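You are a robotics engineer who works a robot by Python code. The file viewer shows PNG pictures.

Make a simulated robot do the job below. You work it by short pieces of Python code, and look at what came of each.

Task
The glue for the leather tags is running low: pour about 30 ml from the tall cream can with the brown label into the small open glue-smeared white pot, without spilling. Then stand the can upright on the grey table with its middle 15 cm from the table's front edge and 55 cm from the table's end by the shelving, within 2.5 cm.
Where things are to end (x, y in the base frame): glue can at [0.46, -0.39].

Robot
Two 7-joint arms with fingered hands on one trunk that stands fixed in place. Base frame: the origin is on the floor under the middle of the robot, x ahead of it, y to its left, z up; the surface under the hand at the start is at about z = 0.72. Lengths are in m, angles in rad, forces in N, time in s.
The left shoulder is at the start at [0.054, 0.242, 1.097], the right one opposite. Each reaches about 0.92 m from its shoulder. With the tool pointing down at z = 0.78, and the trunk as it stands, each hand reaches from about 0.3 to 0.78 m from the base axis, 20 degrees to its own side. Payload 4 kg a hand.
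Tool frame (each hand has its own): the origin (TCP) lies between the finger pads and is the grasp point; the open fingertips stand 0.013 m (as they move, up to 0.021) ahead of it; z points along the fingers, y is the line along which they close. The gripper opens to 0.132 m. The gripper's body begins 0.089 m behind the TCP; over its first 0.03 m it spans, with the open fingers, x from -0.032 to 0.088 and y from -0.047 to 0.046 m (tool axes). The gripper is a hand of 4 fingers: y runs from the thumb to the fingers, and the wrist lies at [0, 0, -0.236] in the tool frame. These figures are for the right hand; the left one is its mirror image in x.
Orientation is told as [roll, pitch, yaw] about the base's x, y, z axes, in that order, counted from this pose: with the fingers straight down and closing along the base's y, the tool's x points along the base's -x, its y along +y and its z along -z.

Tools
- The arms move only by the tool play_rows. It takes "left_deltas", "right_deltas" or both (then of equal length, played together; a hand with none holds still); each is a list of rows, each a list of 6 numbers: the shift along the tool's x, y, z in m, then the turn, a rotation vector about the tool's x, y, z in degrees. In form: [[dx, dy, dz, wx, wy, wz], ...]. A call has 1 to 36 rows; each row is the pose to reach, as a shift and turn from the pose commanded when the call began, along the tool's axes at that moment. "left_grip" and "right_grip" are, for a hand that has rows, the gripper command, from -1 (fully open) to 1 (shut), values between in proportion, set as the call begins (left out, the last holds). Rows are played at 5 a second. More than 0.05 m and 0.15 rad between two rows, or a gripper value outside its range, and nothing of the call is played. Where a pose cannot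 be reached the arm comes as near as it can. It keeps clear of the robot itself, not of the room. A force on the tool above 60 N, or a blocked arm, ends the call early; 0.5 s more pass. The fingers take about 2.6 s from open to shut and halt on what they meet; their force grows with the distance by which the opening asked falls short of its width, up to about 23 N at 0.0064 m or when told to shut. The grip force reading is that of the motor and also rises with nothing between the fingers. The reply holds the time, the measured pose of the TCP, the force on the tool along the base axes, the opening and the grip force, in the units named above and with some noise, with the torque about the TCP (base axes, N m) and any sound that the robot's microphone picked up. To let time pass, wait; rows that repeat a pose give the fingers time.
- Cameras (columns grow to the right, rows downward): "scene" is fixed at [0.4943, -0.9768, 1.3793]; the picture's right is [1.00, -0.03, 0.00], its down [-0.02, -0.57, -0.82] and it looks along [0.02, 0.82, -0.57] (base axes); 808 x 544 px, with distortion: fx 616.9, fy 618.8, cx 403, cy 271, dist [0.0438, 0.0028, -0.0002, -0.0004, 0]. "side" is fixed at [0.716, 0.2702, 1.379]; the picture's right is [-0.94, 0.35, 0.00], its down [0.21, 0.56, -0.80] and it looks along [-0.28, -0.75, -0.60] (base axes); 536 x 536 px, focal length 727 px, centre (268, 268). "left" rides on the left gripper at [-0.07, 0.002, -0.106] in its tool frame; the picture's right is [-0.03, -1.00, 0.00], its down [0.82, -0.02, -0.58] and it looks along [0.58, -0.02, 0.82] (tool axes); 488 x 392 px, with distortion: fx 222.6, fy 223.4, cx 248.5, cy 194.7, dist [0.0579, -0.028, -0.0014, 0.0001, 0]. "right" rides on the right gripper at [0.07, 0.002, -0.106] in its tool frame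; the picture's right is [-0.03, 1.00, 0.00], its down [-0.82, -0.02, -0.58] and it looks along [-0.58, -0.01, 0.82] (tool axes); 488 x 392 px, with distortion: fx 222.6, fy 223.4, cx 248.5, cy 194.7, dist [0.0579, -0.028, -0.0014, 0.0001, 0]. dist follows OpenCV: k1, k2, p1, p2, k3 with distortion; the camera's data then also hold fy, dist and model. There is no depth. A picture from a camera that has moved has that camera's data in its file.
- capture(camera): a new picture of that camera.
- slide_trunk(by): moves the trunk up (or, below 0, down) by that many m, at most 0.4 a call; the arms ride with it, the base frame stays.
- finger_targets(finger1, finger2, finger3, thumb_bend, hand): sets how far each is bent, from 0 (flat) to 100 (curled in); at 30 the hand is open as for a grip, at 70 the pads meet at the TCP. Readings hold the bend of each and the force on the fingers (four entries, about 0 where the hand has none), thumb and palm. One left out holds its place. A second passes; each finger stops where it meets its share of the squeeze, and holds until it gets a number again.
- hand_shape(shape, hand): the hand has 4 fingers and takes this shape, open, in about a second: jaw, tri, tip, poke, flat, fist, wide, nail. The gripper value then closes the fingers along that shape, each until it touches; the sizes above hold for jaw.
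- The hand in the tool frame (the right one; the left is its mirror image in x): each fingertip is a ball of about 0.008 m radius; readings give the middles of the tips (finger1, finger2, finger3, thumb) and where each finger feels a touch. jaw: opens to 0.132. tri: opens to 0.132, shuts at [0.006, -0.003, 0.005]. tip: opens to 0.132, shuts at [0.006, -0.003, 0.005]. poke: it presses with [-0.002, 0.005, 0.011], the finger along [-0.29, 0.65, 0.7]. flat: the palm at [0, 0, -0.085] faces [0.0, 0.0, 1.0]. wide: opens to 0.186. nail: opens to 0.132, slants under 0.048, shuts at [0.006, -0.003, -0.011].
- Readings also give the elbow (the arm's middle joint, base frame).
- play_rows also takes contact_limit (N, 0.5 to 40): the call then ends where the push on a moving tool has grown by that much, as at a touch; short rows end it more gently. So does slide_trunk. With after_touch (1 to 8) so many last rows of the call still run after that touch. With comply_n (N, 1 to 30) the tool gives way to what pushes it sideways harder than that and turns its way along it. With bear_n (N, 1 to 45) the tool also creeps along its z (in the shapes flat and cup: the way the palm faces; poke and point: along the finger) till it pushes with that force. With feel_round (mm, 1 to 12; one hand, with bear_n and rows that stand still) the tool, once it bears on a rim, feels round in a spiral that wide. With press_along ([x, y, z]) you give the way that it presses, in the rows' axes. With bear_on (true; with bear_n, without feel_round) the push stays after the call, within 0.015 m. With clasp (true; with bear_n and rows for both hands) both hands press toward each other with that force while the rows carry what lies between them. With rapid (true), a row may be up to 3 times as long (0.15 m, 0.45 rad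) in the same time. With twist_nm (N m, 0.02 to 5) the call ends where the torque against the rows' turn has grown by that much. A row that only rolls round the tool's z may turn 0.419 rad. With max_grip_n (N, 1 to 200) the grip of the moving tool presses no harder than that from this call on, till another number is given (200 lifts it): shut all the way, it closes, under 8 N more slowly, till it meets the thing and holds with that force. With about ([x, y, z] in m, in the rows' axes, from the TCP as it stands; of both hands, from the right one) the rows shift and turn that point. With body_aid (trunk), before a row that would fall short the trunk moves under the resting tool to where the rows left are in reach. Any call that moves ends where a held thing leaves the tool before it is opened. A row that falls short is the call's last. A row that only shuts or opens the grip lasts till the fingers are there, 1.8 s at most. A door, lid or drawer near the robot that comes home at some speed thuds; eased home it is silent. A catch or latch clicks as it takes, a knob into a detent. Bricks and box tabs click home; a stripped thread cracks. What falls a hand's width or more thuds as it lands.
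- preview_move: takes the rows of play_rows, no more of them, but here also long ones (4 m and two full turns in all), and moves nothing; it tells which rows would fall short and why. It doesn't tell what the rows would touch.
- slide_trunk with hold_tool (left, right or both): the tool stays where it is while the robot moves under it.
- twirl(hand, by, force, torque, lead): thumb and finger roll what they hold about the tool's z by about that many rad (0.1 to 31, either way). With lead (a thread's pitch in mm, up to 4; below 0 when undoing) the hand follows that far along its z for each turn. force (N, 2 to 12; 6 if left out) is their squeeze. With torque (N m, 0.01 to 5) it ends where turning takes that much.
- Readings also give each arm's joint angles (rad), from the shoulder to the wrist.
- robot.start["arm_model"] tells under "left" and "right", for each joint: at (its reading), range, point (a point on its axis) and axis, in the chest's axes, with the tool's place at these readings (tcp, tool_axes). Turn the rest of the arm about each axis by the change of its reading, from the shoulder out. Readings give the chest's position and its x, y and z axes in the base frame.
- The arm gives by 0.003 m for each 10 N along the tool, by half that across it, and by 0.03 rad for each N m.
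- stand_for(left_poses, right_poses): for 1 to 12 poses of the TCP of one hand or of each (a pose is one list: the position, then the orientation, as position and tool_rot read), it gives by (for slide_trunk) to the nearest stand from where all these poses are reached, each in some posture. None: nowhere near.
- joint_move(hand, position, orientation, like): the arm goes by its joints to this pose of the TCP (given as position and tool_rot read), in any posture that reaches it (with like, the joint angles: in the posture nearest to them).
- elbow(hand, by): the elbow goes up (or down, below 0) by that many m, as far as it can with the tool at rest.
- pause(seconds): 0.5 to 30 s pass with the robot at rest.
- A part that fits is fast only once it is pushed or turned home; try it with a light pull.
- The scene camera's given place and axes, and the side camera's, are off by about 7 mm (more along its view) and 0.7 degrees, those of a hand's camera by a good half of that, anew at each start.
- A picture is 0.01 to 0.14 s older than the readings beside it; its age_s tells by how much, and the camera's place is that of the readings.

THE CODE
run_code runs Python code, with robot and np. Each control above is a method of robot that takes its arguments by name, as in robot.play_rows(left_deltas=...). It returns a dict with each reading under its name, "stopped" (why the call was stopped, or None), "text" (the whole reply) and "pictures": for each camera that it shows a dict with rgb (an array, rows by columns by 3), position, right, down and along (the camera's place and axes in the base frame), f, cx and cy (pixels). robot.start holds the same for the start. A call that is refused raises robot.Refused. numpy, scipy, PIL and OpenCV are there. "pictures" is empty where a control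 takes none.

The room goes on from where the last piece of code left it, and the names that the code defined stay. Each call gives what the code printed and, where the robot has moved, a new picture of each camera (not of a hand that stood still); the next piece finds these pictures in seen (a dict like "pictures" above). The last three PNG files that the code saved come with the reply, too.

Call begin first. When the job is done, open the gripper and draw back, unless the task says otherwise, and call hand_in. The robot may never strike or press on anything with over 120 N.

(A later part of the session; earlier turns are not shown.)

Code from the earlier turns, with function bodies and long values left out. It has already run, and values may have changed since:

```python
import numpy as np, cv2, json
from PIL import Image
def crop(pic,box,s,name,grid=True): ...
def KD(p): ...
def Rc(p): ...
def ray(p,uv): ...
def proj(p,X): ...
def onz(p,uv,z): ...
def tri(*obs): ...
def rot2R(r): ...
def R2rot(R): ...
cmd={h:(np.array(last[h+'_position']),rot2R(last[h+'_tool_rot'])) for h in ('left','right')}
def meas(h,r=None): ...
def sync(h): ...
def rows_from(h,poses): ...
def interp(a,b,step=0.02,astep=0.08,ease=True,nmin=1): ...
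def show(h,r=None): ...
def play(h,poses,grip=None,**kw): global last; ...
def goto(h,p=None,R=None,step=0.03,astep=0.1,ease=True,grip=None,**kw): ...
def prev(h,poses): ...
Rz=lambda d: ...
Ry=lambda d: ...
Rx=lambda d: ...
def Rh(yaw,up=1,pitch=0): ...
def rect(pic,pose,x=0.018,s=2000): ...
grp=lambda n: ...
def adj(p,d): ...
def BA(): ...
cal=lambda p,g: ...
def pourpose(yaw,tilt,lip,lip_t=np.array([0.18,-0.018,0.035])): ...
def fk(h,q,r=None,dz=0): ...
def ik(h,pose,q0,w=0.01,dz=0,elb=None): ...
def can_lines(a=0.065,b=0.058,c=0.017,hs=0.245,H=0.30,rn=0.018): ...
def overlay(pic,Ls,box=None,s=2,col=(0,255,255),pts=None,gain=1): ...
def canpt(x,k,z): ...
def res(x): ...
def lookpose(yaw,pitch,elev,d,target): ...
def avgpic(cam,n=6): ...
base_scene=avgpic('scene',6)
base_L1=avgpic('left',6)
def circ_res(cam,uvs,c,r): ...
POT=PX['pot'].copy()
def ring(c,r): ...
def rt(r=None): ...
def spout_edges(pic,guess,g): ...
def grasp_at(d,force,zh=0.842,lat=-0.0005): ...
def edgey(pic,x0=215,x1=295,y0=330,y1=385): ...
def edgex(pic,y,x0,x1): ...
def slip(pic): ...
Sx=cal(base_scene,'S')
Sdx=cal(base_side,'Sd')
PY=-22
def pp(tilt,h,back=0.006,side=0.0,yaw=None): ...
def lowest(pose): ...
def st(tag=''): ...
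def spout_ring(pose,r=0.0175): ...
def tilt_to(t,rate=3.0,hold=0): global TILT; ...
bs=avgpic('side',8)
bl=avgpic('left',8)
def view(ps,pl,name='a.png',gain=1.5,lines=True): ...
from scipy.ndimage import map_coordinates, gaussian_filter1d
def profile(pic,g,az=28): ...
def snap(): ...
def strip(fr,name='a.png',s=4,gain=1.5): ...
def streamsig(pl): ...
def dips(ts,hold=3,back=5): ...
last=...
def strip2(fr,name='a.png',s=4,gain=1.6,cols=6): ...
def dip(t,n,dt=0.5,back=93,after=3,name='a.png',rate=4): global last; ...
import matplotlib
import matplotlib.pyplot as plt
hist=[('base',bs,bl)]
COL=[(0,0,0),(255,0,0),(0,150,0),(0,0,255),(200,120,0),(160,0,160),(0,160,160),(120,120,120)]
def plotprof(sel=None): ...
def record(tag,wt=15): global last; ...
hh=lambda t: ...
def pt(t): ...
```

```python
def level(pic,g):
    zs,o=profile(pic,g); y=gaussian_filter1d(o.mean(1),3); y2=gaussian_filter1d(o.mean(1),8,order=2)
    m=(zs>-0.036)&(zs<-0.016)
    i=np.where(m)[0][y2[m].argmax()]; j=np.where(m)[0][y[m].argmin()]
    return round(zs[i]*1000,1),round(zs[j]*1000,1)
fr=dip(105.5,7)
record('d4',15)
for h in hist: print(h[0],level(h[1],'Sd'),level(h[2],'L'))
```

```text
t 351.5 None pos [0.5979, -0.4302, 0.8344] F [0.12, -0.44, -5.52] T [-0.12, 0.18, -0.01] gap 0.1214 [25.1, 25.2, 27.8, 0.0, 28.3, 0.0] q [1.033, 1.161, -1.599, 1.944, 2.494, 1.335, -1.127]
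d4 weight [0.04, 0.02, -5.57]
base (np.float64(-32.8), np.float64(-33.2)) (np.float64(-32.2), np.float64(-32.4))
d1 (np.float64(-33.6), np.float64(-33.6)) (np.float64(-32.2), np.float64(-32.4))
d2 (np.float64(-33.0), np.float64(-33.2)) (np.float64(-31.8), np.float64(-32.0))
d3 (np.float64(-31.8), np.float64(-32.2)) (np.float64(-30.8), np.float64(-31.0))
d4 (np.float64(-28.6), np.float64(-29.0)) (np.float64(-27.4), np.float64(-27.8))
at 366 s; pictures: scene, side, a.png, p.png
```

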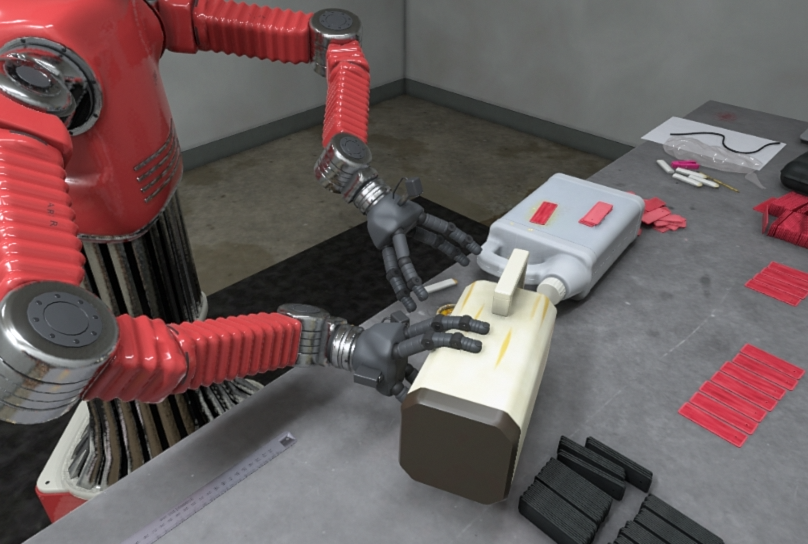

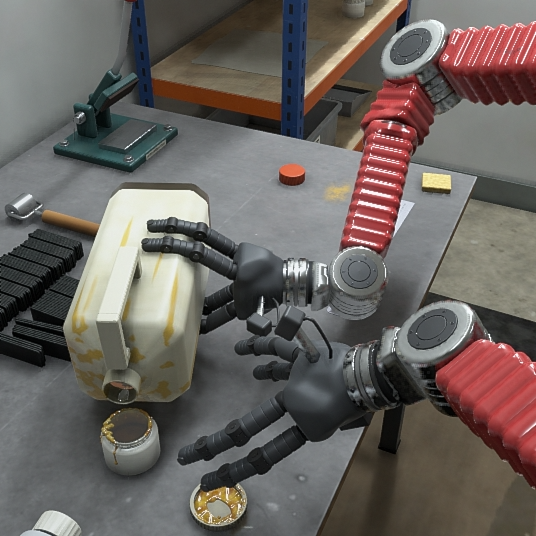

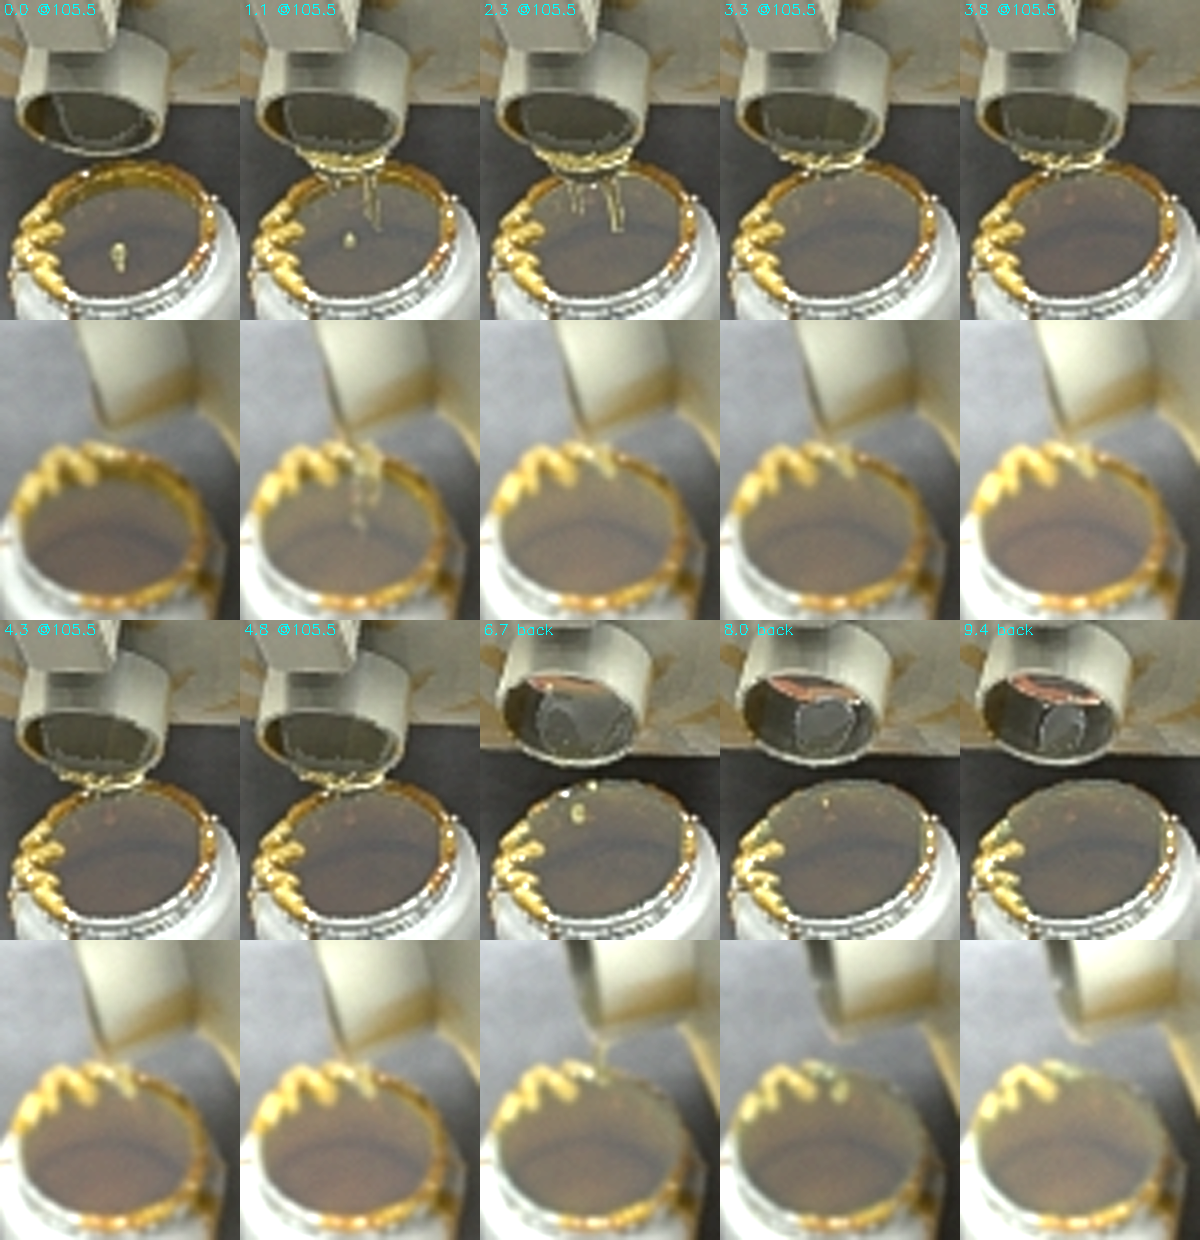

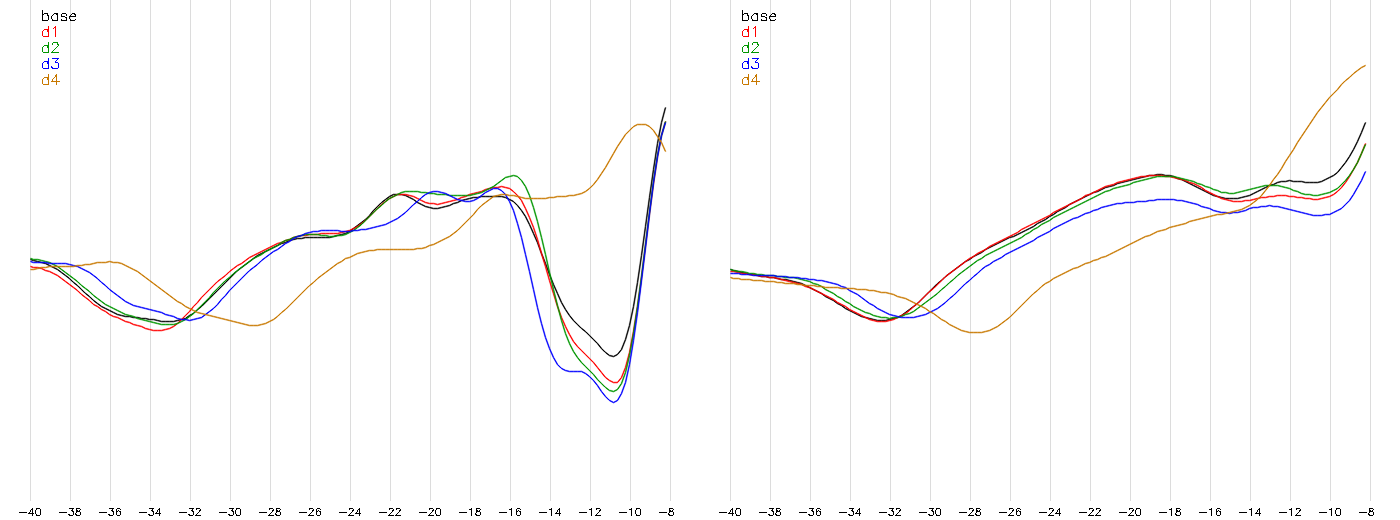

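```python
Ws=[]
for i in range(3):
    last=robot.pause(seconds=25); Ws.append(last['right_mean force']); print(last['right_mean force'])
ps,pl=avgpic('side',10),avgpic('left',10)
def two(a,b): return np.vstack([overlay(a,[],(95,398,165,478),6,gain=1.4),overlay(b,[],(213,78,283,160),6,gain=1.4)])
Image.fromarray(np.hstack([two(hist[0][1],hist[0][2]),two(hist[3][1],hist[3][2]),two(ps,pl)])).save('a.png')
Image.fromarray(overlay(ps,[],(95,398,165,478),12,gain=1.4)).save('b.png')
```

```text
[0.0, 0.02, -5.63]
[0.06, 0.02, -5.59]
[-0.01, 0.02, -5.54]
at 442 s; pictures: scene, side, a.png, b.png
```

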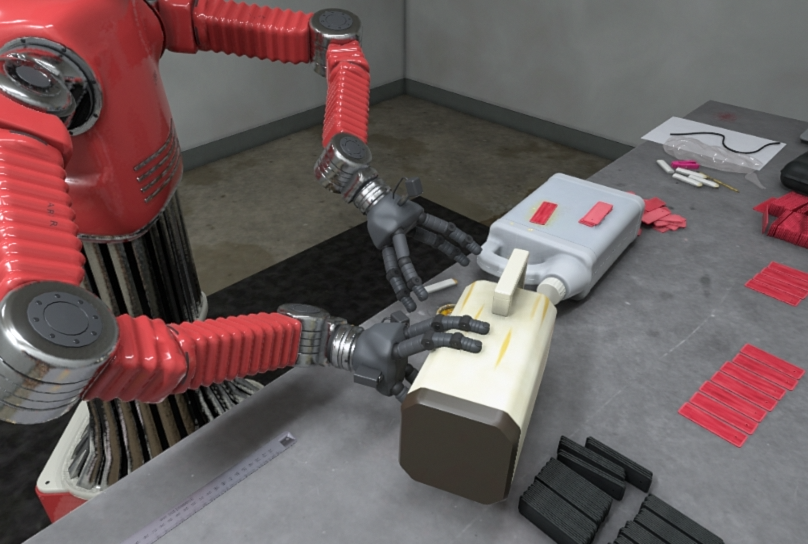

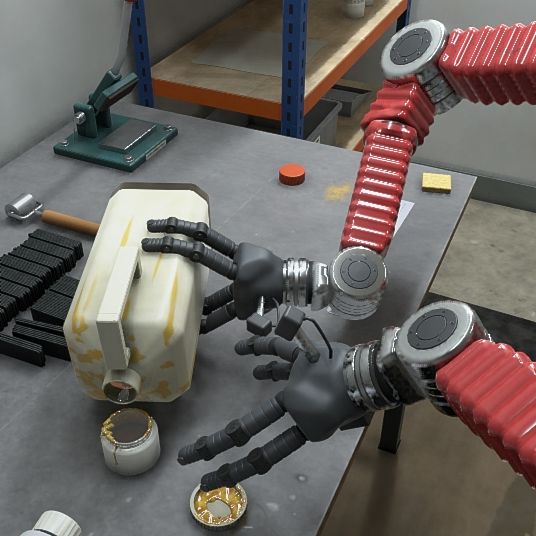

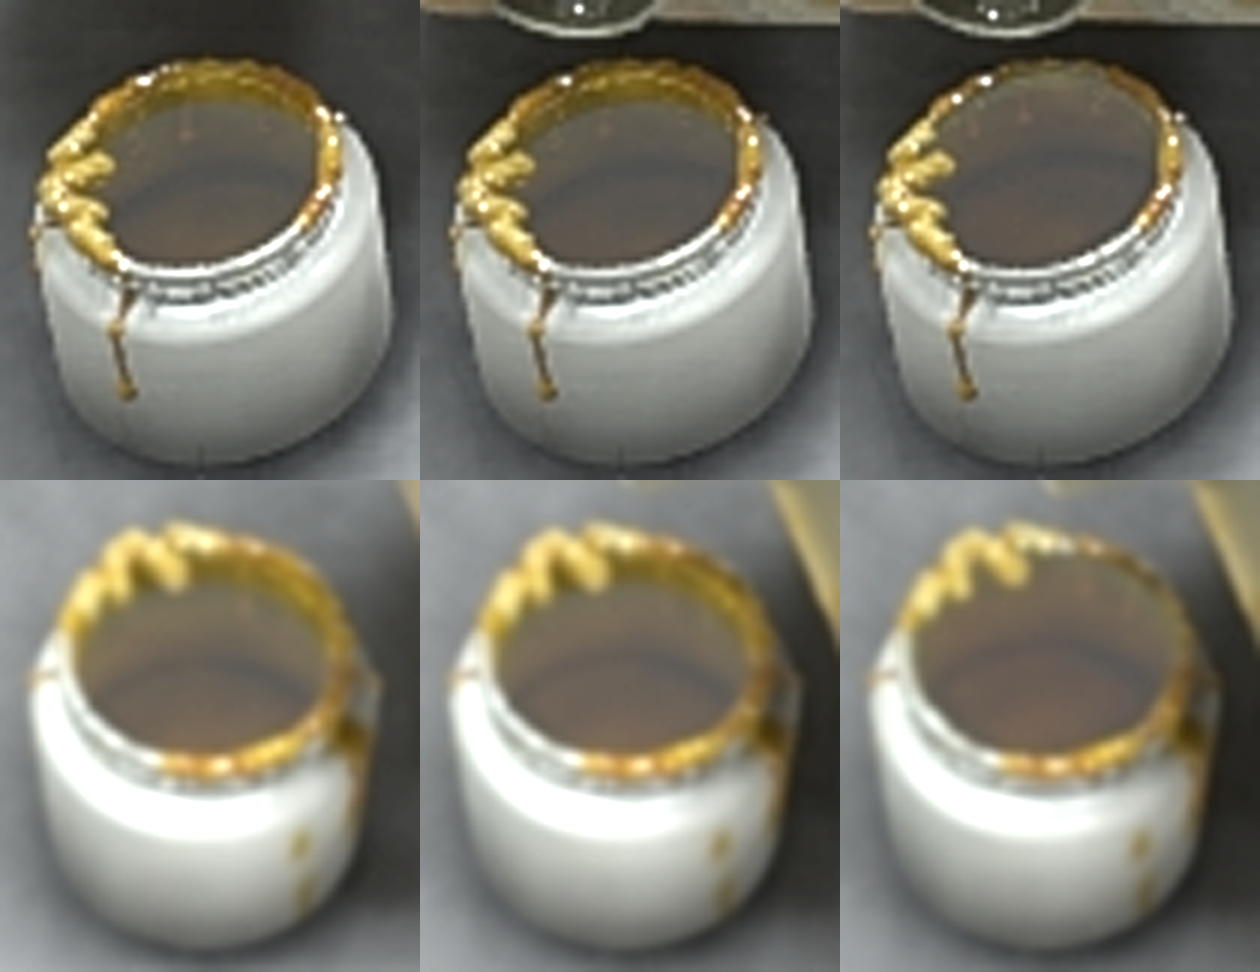

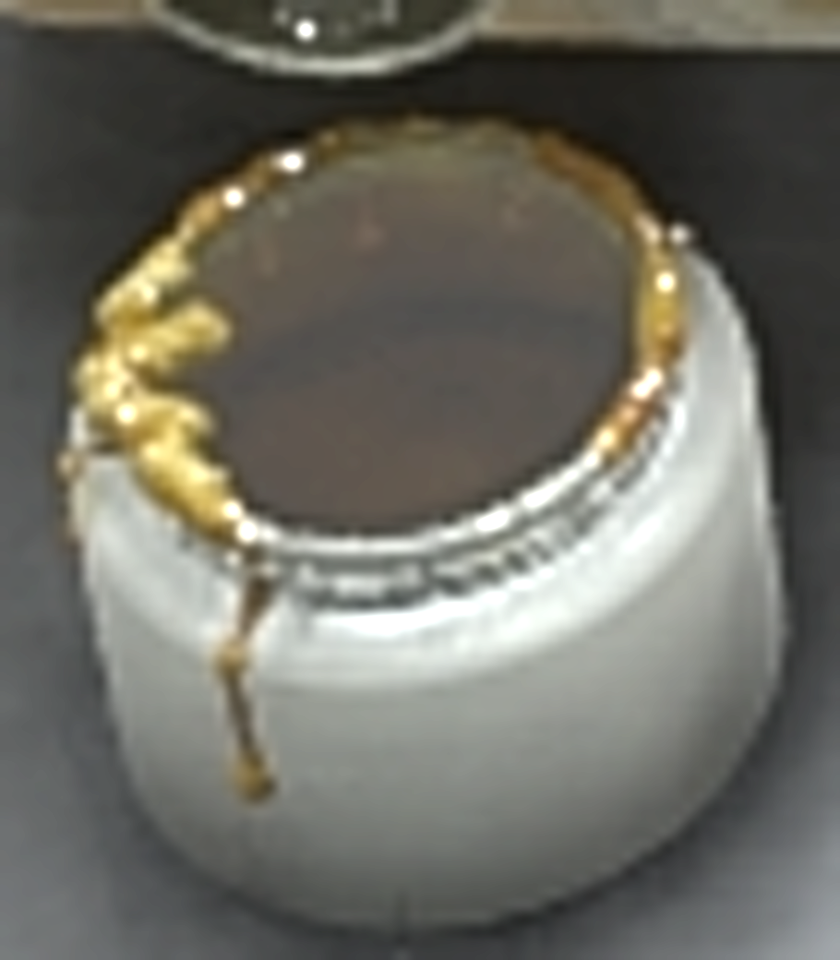

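```python
full_side,full_left=ps,pl
fr=[]
for t,h in ((88,0.055),(83,0.078),(76,0.12),(66,0.18)):
    goto('right',*pp(t,h,back=0.0),step=0.006,astep=0.015); last=robot.pause(seconds=2); st(str(t))
    a,b=snap(); fr.append((t,a,b))
Image.fromarray(np.hstack([overlay(a,[],(70,240,190,490),3,gain=1.3) for t,a,b in fr])).save('a.png')
ps,pl=avgpic('side',10),avgpic('left',10)
Image.fromarray(np.hstack([overlay(ps,[],(90,395,170,485),8,gain=1.3),overlay(pl,[],(207,75,287,165),8,gain=1.3)])).save('b.png')
```

```text
88 t 446.0 None pos [0.5948, -0.4339, 0.8359] F [0.03, 0.06, -5.53] T [-0.13, 0.16, 0.0] gap 0.1214 [25.3, 25.2, 27.8, 0.0, 28.5, 0.0] q [1.019, 1.175, -1.581, 1.953, 2.492, 1.326, -1.045]
83 t 450.2 None pos [0.5954, -0.4343, 0.8427] F [0.05, -0.07, -5.67] T [0.07, 0.07, 0.02] gap 0.1214 [25.2, 25.1, 27.8, 0.0, 28.3, 0.0] q [1.012, 1.187, -1.557, 1.97, 2.501, 1.321, -0.974]
76 t 455.3 None pos [0.5958, -0.4324, 0.8641] F [0.19, 0.17, -5.77] T [0.16, 0.0, -0.01] gap 0.1214 [25.3, 25.3, 27.8, 0.1, 28.3, 0.0] q [1.059, 1.211, -1.562, 2.018, 2.538, 1.323, -0.887]
66 t 461.3 None pos [0.5976, -0.4275, 0.8933] F [0.21, 0.03, -5.43] T [0.18, -0.01, 0.01] gap 0.1214 [25.9, 25.2, 27.3, 0.1, 29.1, 0.0] q [1.073, 1.237, -1.497, 2.079, 2.599, 1.312, -0.794]
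at 461 s; pictures: scene, right, side, a.png, b.png
```

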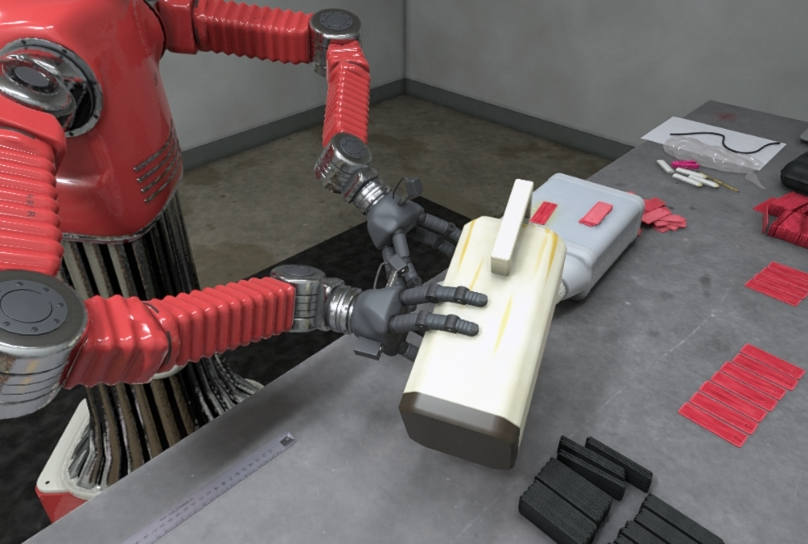

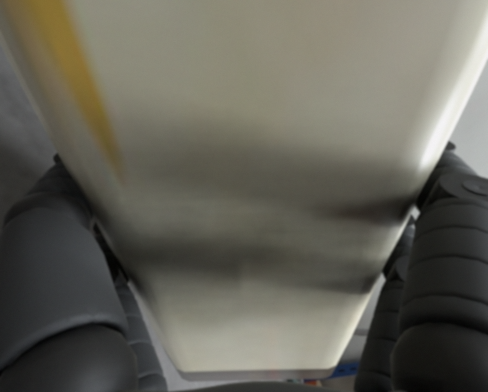

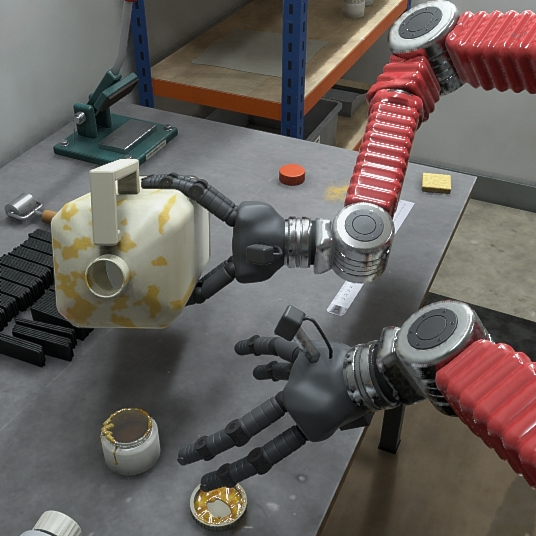

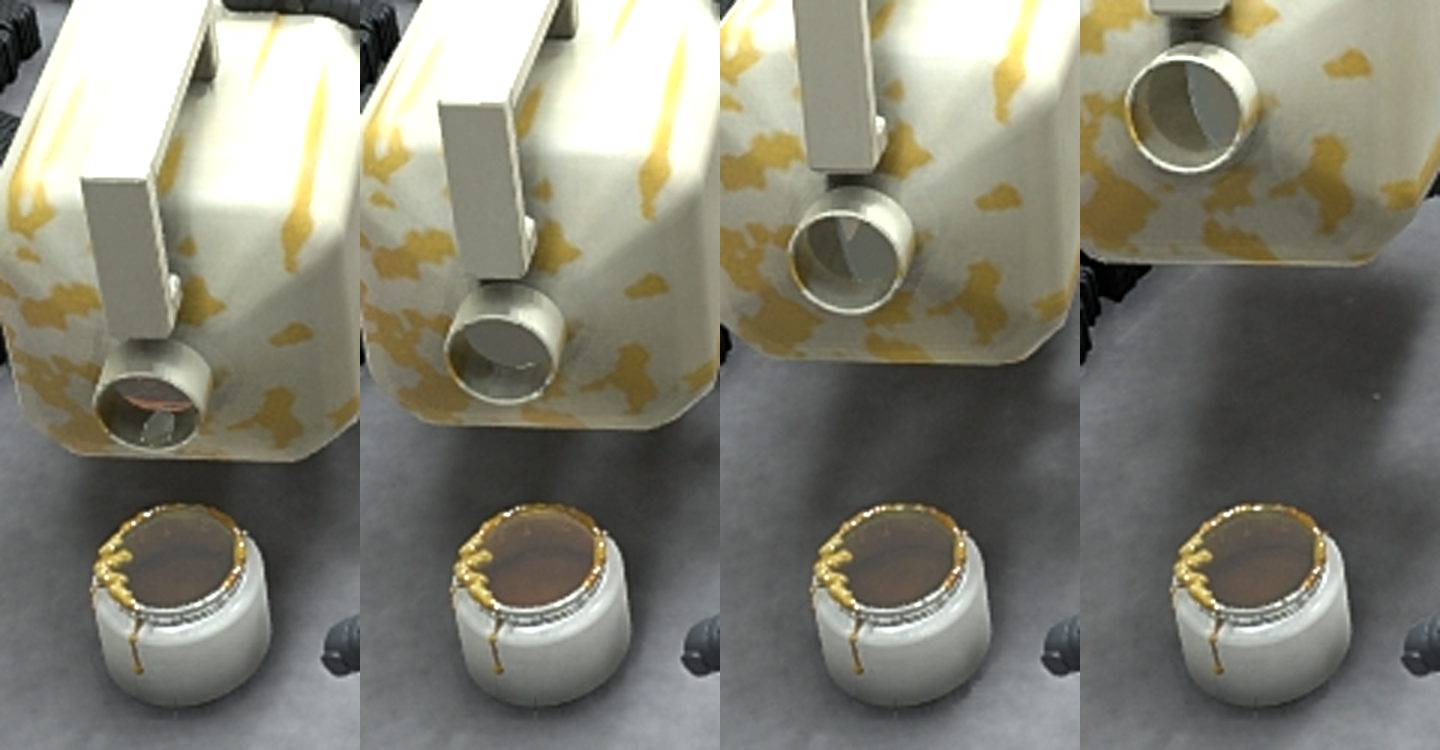

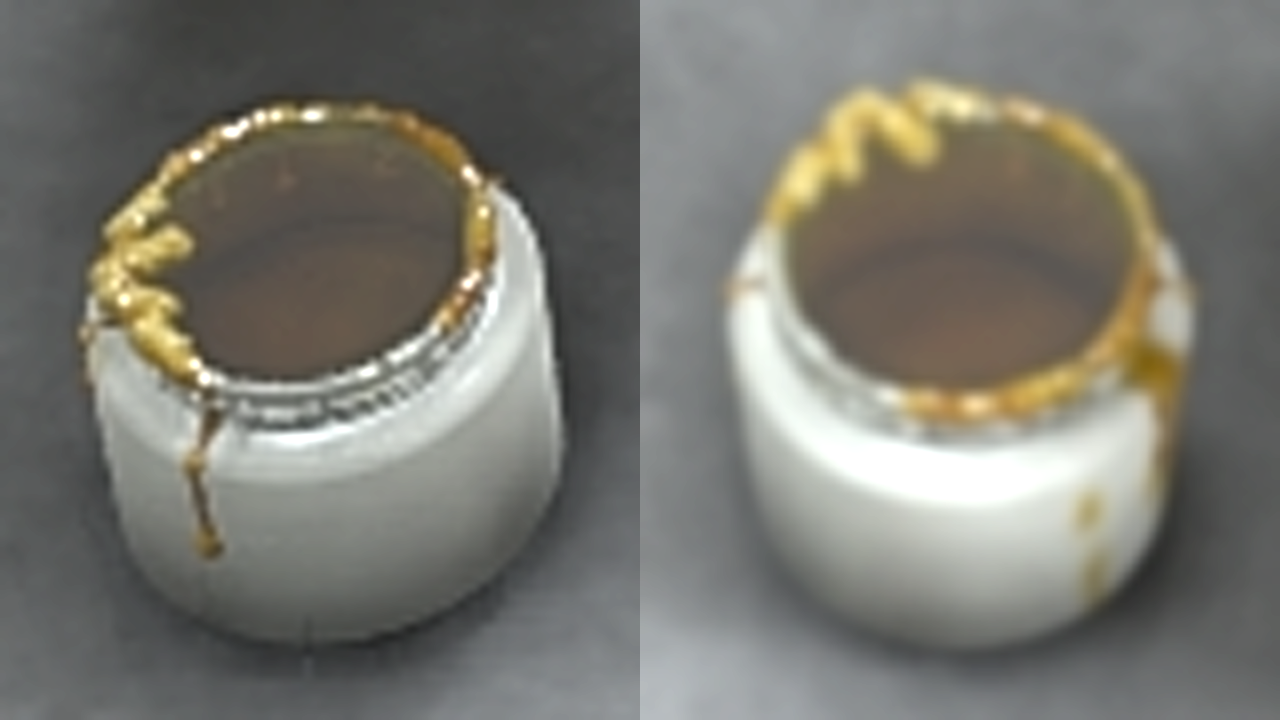

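```python
goto('right',np.array([0.58,-0.44,0.90]),Rh(PY,1)@Rz(-35),step=0.01,astep=0.035); st()
goto('right',np.array([0.50,-0.46,0.885]),Rh(-12,1),step=0.01,astep=0.035); st()
last=robot.pause(seconds=20); st()
sc2=avgpic('scene',8); sd2=avgpic('side',8)
Image.fromarray(np.hstack([overlay(base_scene,[],(480,315,540,380),11,gain=1.3),overlay(sc2,[],(480,315,540,380),11,gain=1.3)])).save('a.png')
for args in [(-50,25,55,0.24),(-48,25,55,0.17),(-50,20,25,0.17),(-50,15,20,0.19)]:
    P=lookpose(*args,POT); print(args,P[0],prev('left',interp(cmd['left'],P,0.03,0.1)))
```

```text
t 466.5 None pos [0.5802, -0.4393, 0.8993] F [0.1, 0.3, -5.2] T [0.18, 0.05, 0.01] gap 0.1207 [25.9, 24.8, 26.5, 0.0, 27.5, 0.1] q [0.976, 1.302, -1.403, 2.128, 2.583, 1.29, -0.25]
 t 472.9 None pos [0.4993, -0.4597, 0.8834] F [0.3, -0.5, -5.1] T [0.02, 0.07, 0.02] gap 0.1206 [26.7, 25.4, 25.7, 0.1, 26.5, 0.1] q [0.787, 1.569, -1.445, 2.246, 2.283, 1.152, 0.658]
 t 493.0 None pos [0.4993, -0.4597, 0.8836] F [-0.03, 0.07, -5.6] T [0.01, 0.07, -0.01] gap 0.1202 [26.1, 24.3, 25.6, 0.0, 25.1, 0.0] q [0.787, 1.569, -1.445, 2.246, 2.283, 1.15, 0.658]
(-50, 25, 55, 0.24) [ 0.63   -0.2237  0.8579] every row is in reach
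left fingertips at the last pose, as now bent (base frame): [[0.694, -0.185, 0.873], [0.684, -0.173, 0.84], [0.571, -0.269, 0.84], [0.581, -0.28, 0.872]]
(-48, 25, 55, 0.17) [ 0.6551 -0.2552  0.8006] every row is in reach
left fingertips at the last pose, as now bent (base frame): [[0.718, -0.214, 0.816], [0.708, -0.203, 0.783], [0.598, -0.302, 0.783], [0.608, -0.313, 0.815]]
(-50, 20, 25, 0.17) [ 0.6254 -0.2182  0.7394] left hand would fall short: row 3, 4, 5, 6 (row 3: joint 5 at its end (1 is at the shoulder); short by 0.024 m and 0.07 rad; another posture of the arm reaches the last pose; with body_aid the robot looks for a place from which the rows are in reach)
left fingertips at the last pose, as now bent (base frame): [[0.689, -0.178, 0.755], [0.681, -0.169, 0.721], [0.568, -0.264, 0.721], [0.575, -0.274, 0.755]]
(-50, 15, 20, 0.19) [ 0.6152 -0.206   0.7395] left hand would fall short: row 3, 4, 5, 6, 7 (row 3: joint 5 at its end (1 is at the shoulder); short by 0.018 m and 0.07 rad; another posture of the arm reaches the last pose; with body_aid the robot looks for a place from which the rows are in reach)
left fingertips at the last pose, as now bent (base frame): [[0.677, -0.165, 0.756], [0.671, -0.158, 0.721], [0.558, -0.253, 0.721], [0.564, -0.26, 0.756]]
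at 493 s; pictures: scene, right, side, a.png
```

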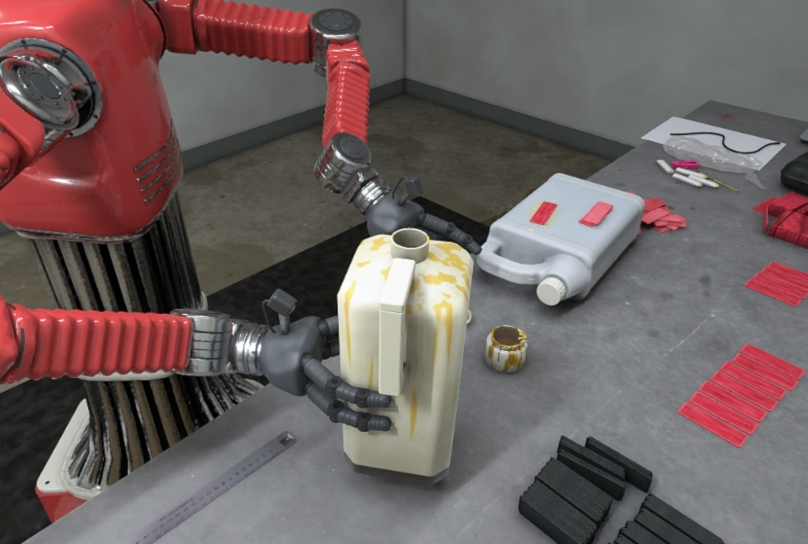

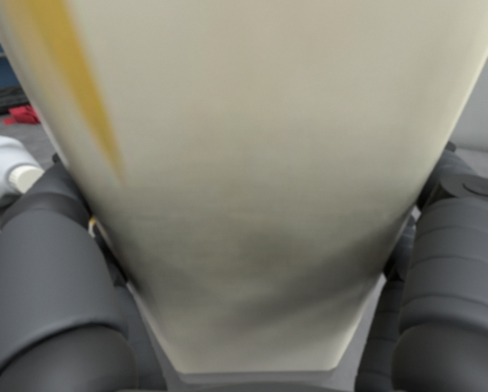

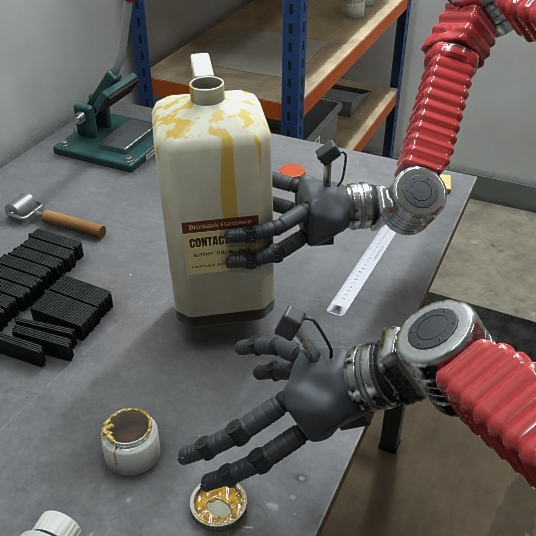

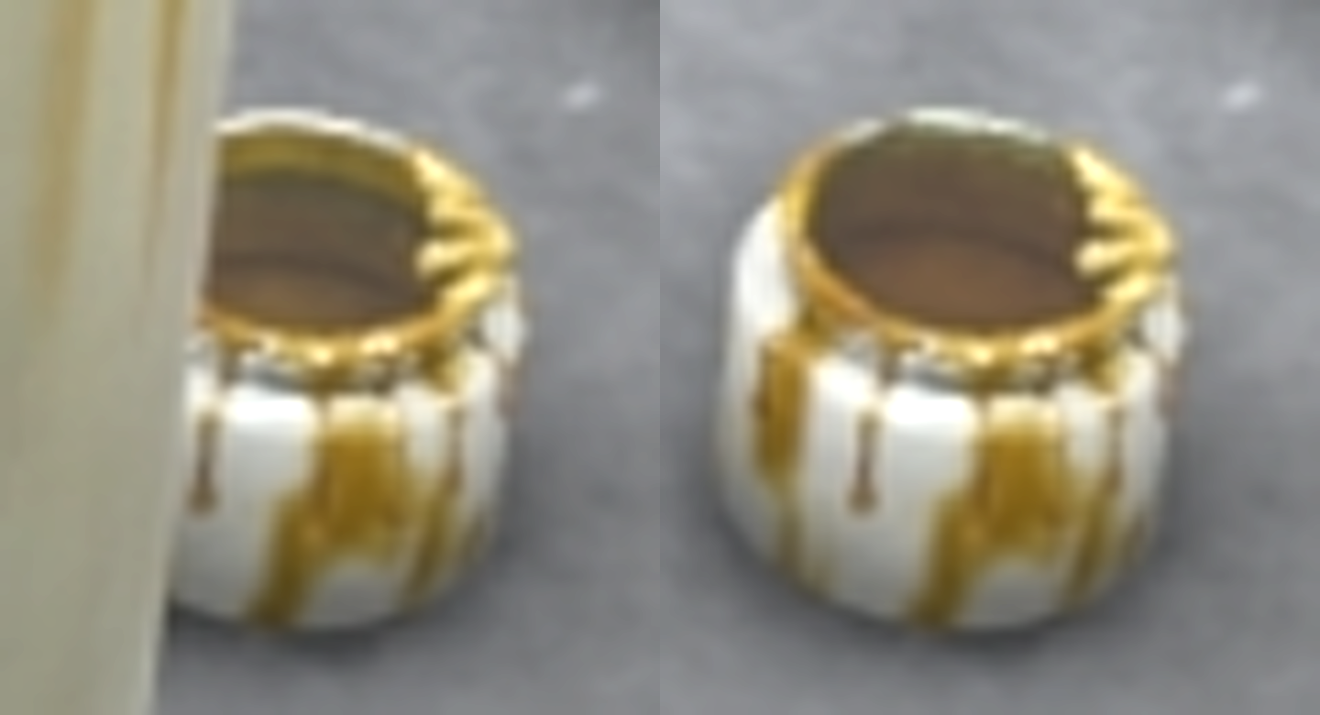

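```python
crop(sc2,(375,210,445,270),8,'t1.png');crop(sd2,(170,55,240,115),8,'t2.png')
Image.fromarray(np.hstack([np.array(Image.open('t1.png')),np.array(Image.open('t2.png'))])).save('a.png')
sp=tri((cal(sc2,'S'),(409.7,238.3)),(cal(sd2,'Sd'),(206.7,85)))
p,R=meas('right'); print(sp,(sp[0]-p)@R, slip(avgpic('right',2)))
zt=0.725
E=np.array([onz(Sx,(25,544),zt),onz(Sx,(380,313),zt),onz(Sdx,(320,535),zt),onz(Sdx,(476,176),zt)])[:,:2]; print(E)
d=np.linalg.svd(E-E.mean(0))[2][0]; d*=np.sign(d[0]); n=np.array([d[1],-d[0]])
E2=np.array([onz(Sdx,(476,176),zt),onz(Sdx,(150,107.5),zt),onz(Sdx,(300,139),zt)])[:,:2]
tg=np.array([0.46,-0.39]); print(d,(tg-E)@n,(tg-E2)@d)
```

```text
(array([ 0.5187, -0.4603,  1.0605]), [array([-0.5, -0.1]), array([-0.5,  0. ])]) [ 0.1769 -0.0036  0.019 ] [370.93  72.76 107.93]
[[ 0.0869 -0.5617]
 [ 0.484  -0.1652]
 [ 0.523  -0.1088]
 [-0.0322 -0.6698]]
[0.7056 0.7087] [0.1432 0.1416 0.1537 0.1514] [0.5455 0.5518 0.5487]
at 493 s; pictures: t1.png, t2.png, a.png
```

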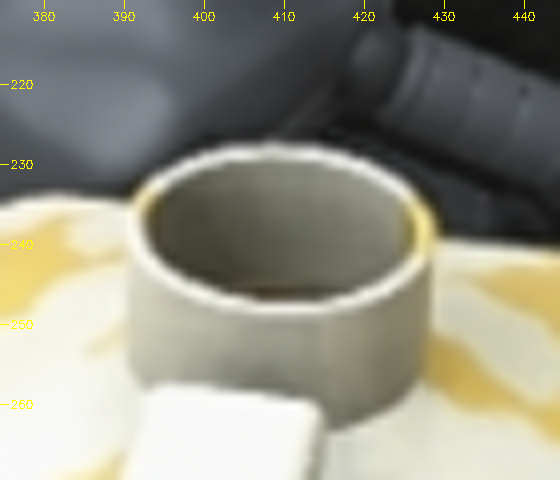

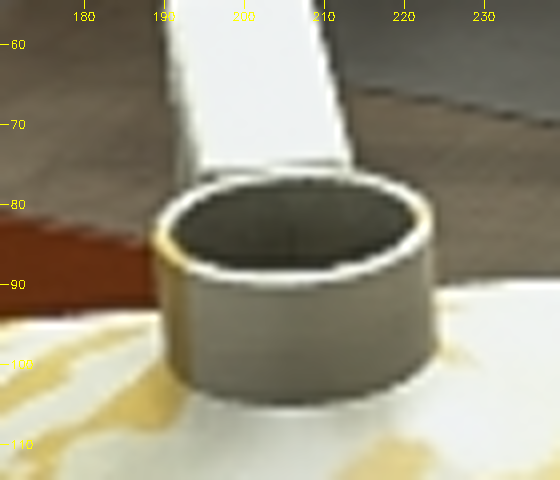

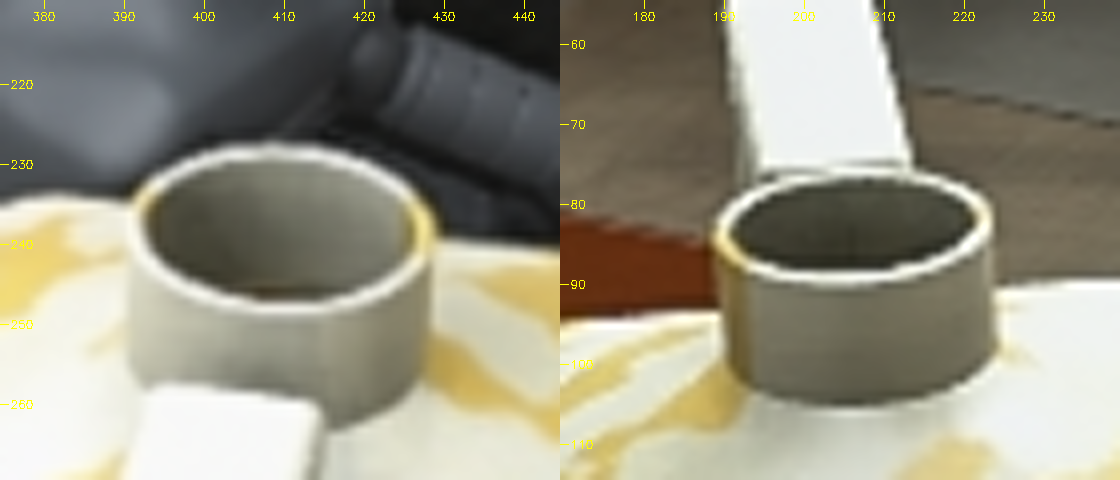

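```python
Rf=Rh(5,1,-1.3); BOT=np.array([-0.117,-0.001,0.012])
TG=np.array([0.4605,-0.3905,0.726])
pf=TG-Rf@BOT
print(pf,prev('right',[(pf+[0,0,0.03],Rf),(pf,Rf),(pf-Rf[:,2]*0.09,Rf)]))
goto('right',pf+[0,0,0.03],Rf,step=0.01,astep=0.04); st()
goto('right',pf+[0,0,0.010],Rf,step=0.004); st()
r=play('right',interp(cmd['right'],(pf-[0,0,0.008],Rf),0.0015,ease=False),contact_limit=6); st()
last=robot.pause(seconds=1.5); st()
```

```text
[ 0.446  -0.3928  0.8427] every row is in reach
right fingertips at the last pose, as now bent (base frame): [[0.368, -0.467, 0.859], [0.369, -0.466, 0.823], [0.356, -0.331, 0.823], [0.355, -0.33, 0.86]]
 t 496.1 None pos [0.4458, -0.3929, 0.8722] F [0.5, -0.2, -5.1] T [-0.01, 0.07, 0.04] gap 0.1203 [26.0, 24.2, 25.5, 0.0, 25.0, 0.1] q [0.675, 1.637, -1.529, 2.306, 1.876, 1.079, 0.859]
 t 498.1 None pos [0.4445, -0.3924, 0.8524] F [0.0, 0.2, -5.8] T [-0.01, 0.09, 0.0] gap 0.1203 [26.2, 24.2, 25.5, 0.1, 25.0, 0.1] q [0.654, 1.592, -1.543, 2.26, 1.848, 1.103, 0.867]
STOPPED stopped in row 11 (right hand): the force on the tool changed by as much as was asked; the commanded pose now lies on the row's line, as far along as the tool got
 t 501.0 stopped in row 11 (right hand): the force on the tool changed by as much as was asked; the commanded pose now lies on the row's line, as far along as the tool got pos [0.4453, -0.3929, 0.8417] F [0.2, 0.4, -3.0] T [0.0, 0.05, 0.0] gap 0.1203 [26.1, 24.4, 25.8, 0.0, 24.9, 0.1] q [0.642, 1.566, -1.546, 2.231, 1.833, 1.117, 0.876]
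 t 502.5 None pos [0.4454, -0.3929, 0.8418] F [-0.44, -0.58, -3.34] T [0.06, 0.04, -0.02] gap 0.1202 [26.1, 24.3, 25.8, 0.0, 24.6, 0.0] q [0.642, 1.566, -1.548, 2.231, 1.833, 1.117, 0.876]
at 503 s; pictures: scene, right, side
```

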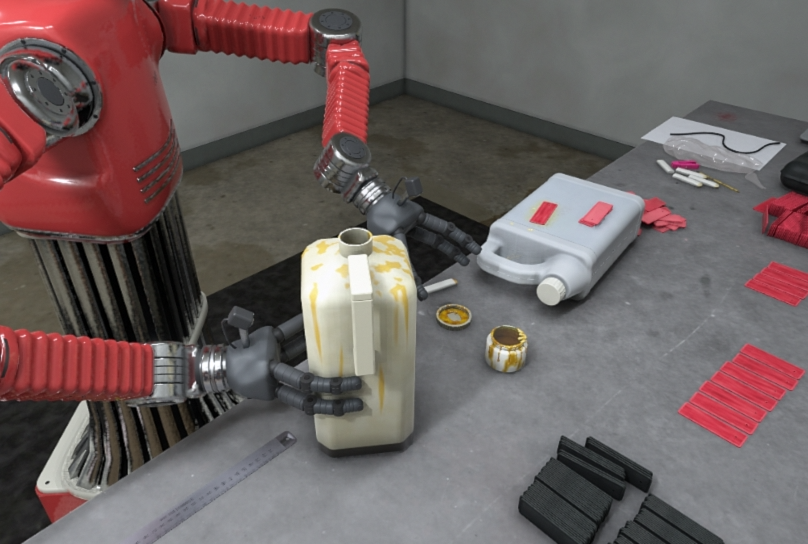

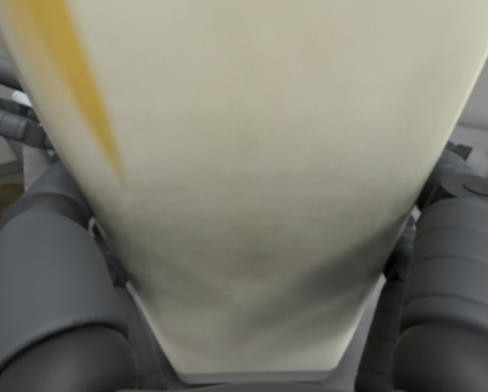

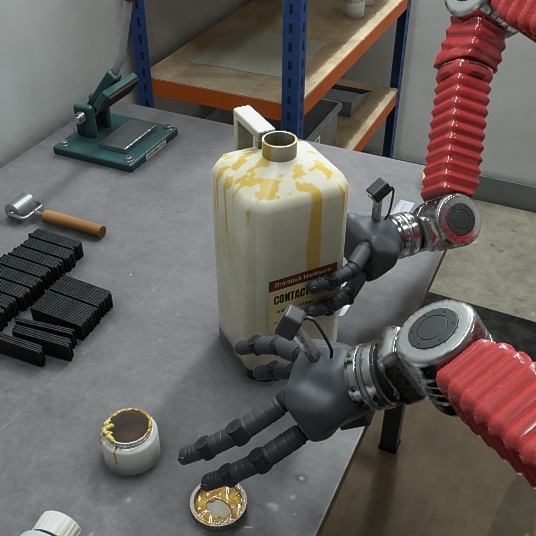

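```python
goto('right',cmd['right'][0]-[0,0,0.0006],step=0.001); st()
play('right',[cmd['right']]*6,grip=1,max_grip_n=6); st()
play('right',[cmd['right']]*5,grip=1,max_grip_n=2); st()
play('right',[cmd['right']]*6,grip=-0.85); st()
last=robot.pause(seconds=25); st('zero')
goto('left',*lookpose(-50,25,55,0.24,POT),step=0.012,astep=0.05); last=robot.pause(seconds=0.5)
v1=avgpic('left',8)
goto('left',*lookpose(-48,28,53,0.175,POT),step=0.008,astep=0.05,contact_limit=4); last=robot.pause(seconds=0.5); show('left')
v2=avgpic('left',8)
def cp(pic,h,s):
    u,v=map(int,proj(cal(pic,'L'),POT)[0]); return overlay(pic,[],(u-h,v-h+8,u+h,v+h+8),s,gain=1.3)
Image.fromarray(np.hstack([cp(base_L1,40,8),cp(v1,40,8)])).save('a.png')
Image.fromarray(cp(v2,55,9)).save('b.png')
```

```text
t 502.9 None pos [0.4453, -0.3929, 0.8417] F [0.8, -0.4, -2.8] T [0.09, 0.04, 0.01] gap 0.1202 [26.2, 24.4, 25.8, 0.1, 24.6, 0.0] q [0.642, 1.566, -1.548, 2.231, 1.831, 1.119, 0.876]
 t 504.6 None pos [0.445, -0.3929, 0.8417] F [1.11, -0.77, -0.31] T [0.09, -0.03, 0.03] gap 0.1212 [8.8, 8.2, 8.3, 0.0, 8.1, 0.0] q [0.642, 1.566, -1.548, 2.229, 1.829, 1.119, 0.878]
 t 505.8 None pos [0.445, -0.3925, 0.8417] F [0.73, 0.09, -0.38] T [0.07, 0.02, 0.05] gap 0.1212 [3.7, 3.4, 4.2, 0.1, 4.0, 0.1] q [0.642, 1.566, -1.548, 2.231, 1.831, 1.117, 0.876]
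 t 509.9 None pos [0.4448, -0.3924, 0.8419] F [0.01, -0.07, -0.51] T [-0.01, 0.03, 0.03] gap 0.1705 [0.0, 0.1, 0.0, 0.1, 0.1, 0.0] q [0.641, 1.566, -1.548, 2.231, 1.831, 1.119, 0.874]
zero t 534.9 None pos [0.4461, -0.3914, 0.8417] F [0.01, 0.01, 0.03] T [0.01, 0.02, -0.02] gap 0.1705 [0.0, 0.0, 0.0, 0.0, 0.0, 0.0] q [0.641, 1.564, -1.546, 2.229, 1.831, 1.119, 0.874]
left t 541.9 stop None
   position [0.6441, -0.2445, 0.7986];   tool_rot [0.0, -1.09, -0.828];   ft_force [-0.5, 0.6, 1.1];   ft_torque [-0.01, 0.02, 0.0];   finger_gap 0.132;   gripper_force 0.0;   bend [30.0, 30.0, 30.0, 30.0];   finger forces [0.0, 0.0, 0.0, 0.0, 0.0, 0.0];   joint angles [1.496, -0.058, -1.869, 1.21, -2.827, 0.471, -0.218];   elbow [0.395, 0.1912, 1.0136];
at 542 s; pictures: scene, right, left, side, a.png, b.png
```

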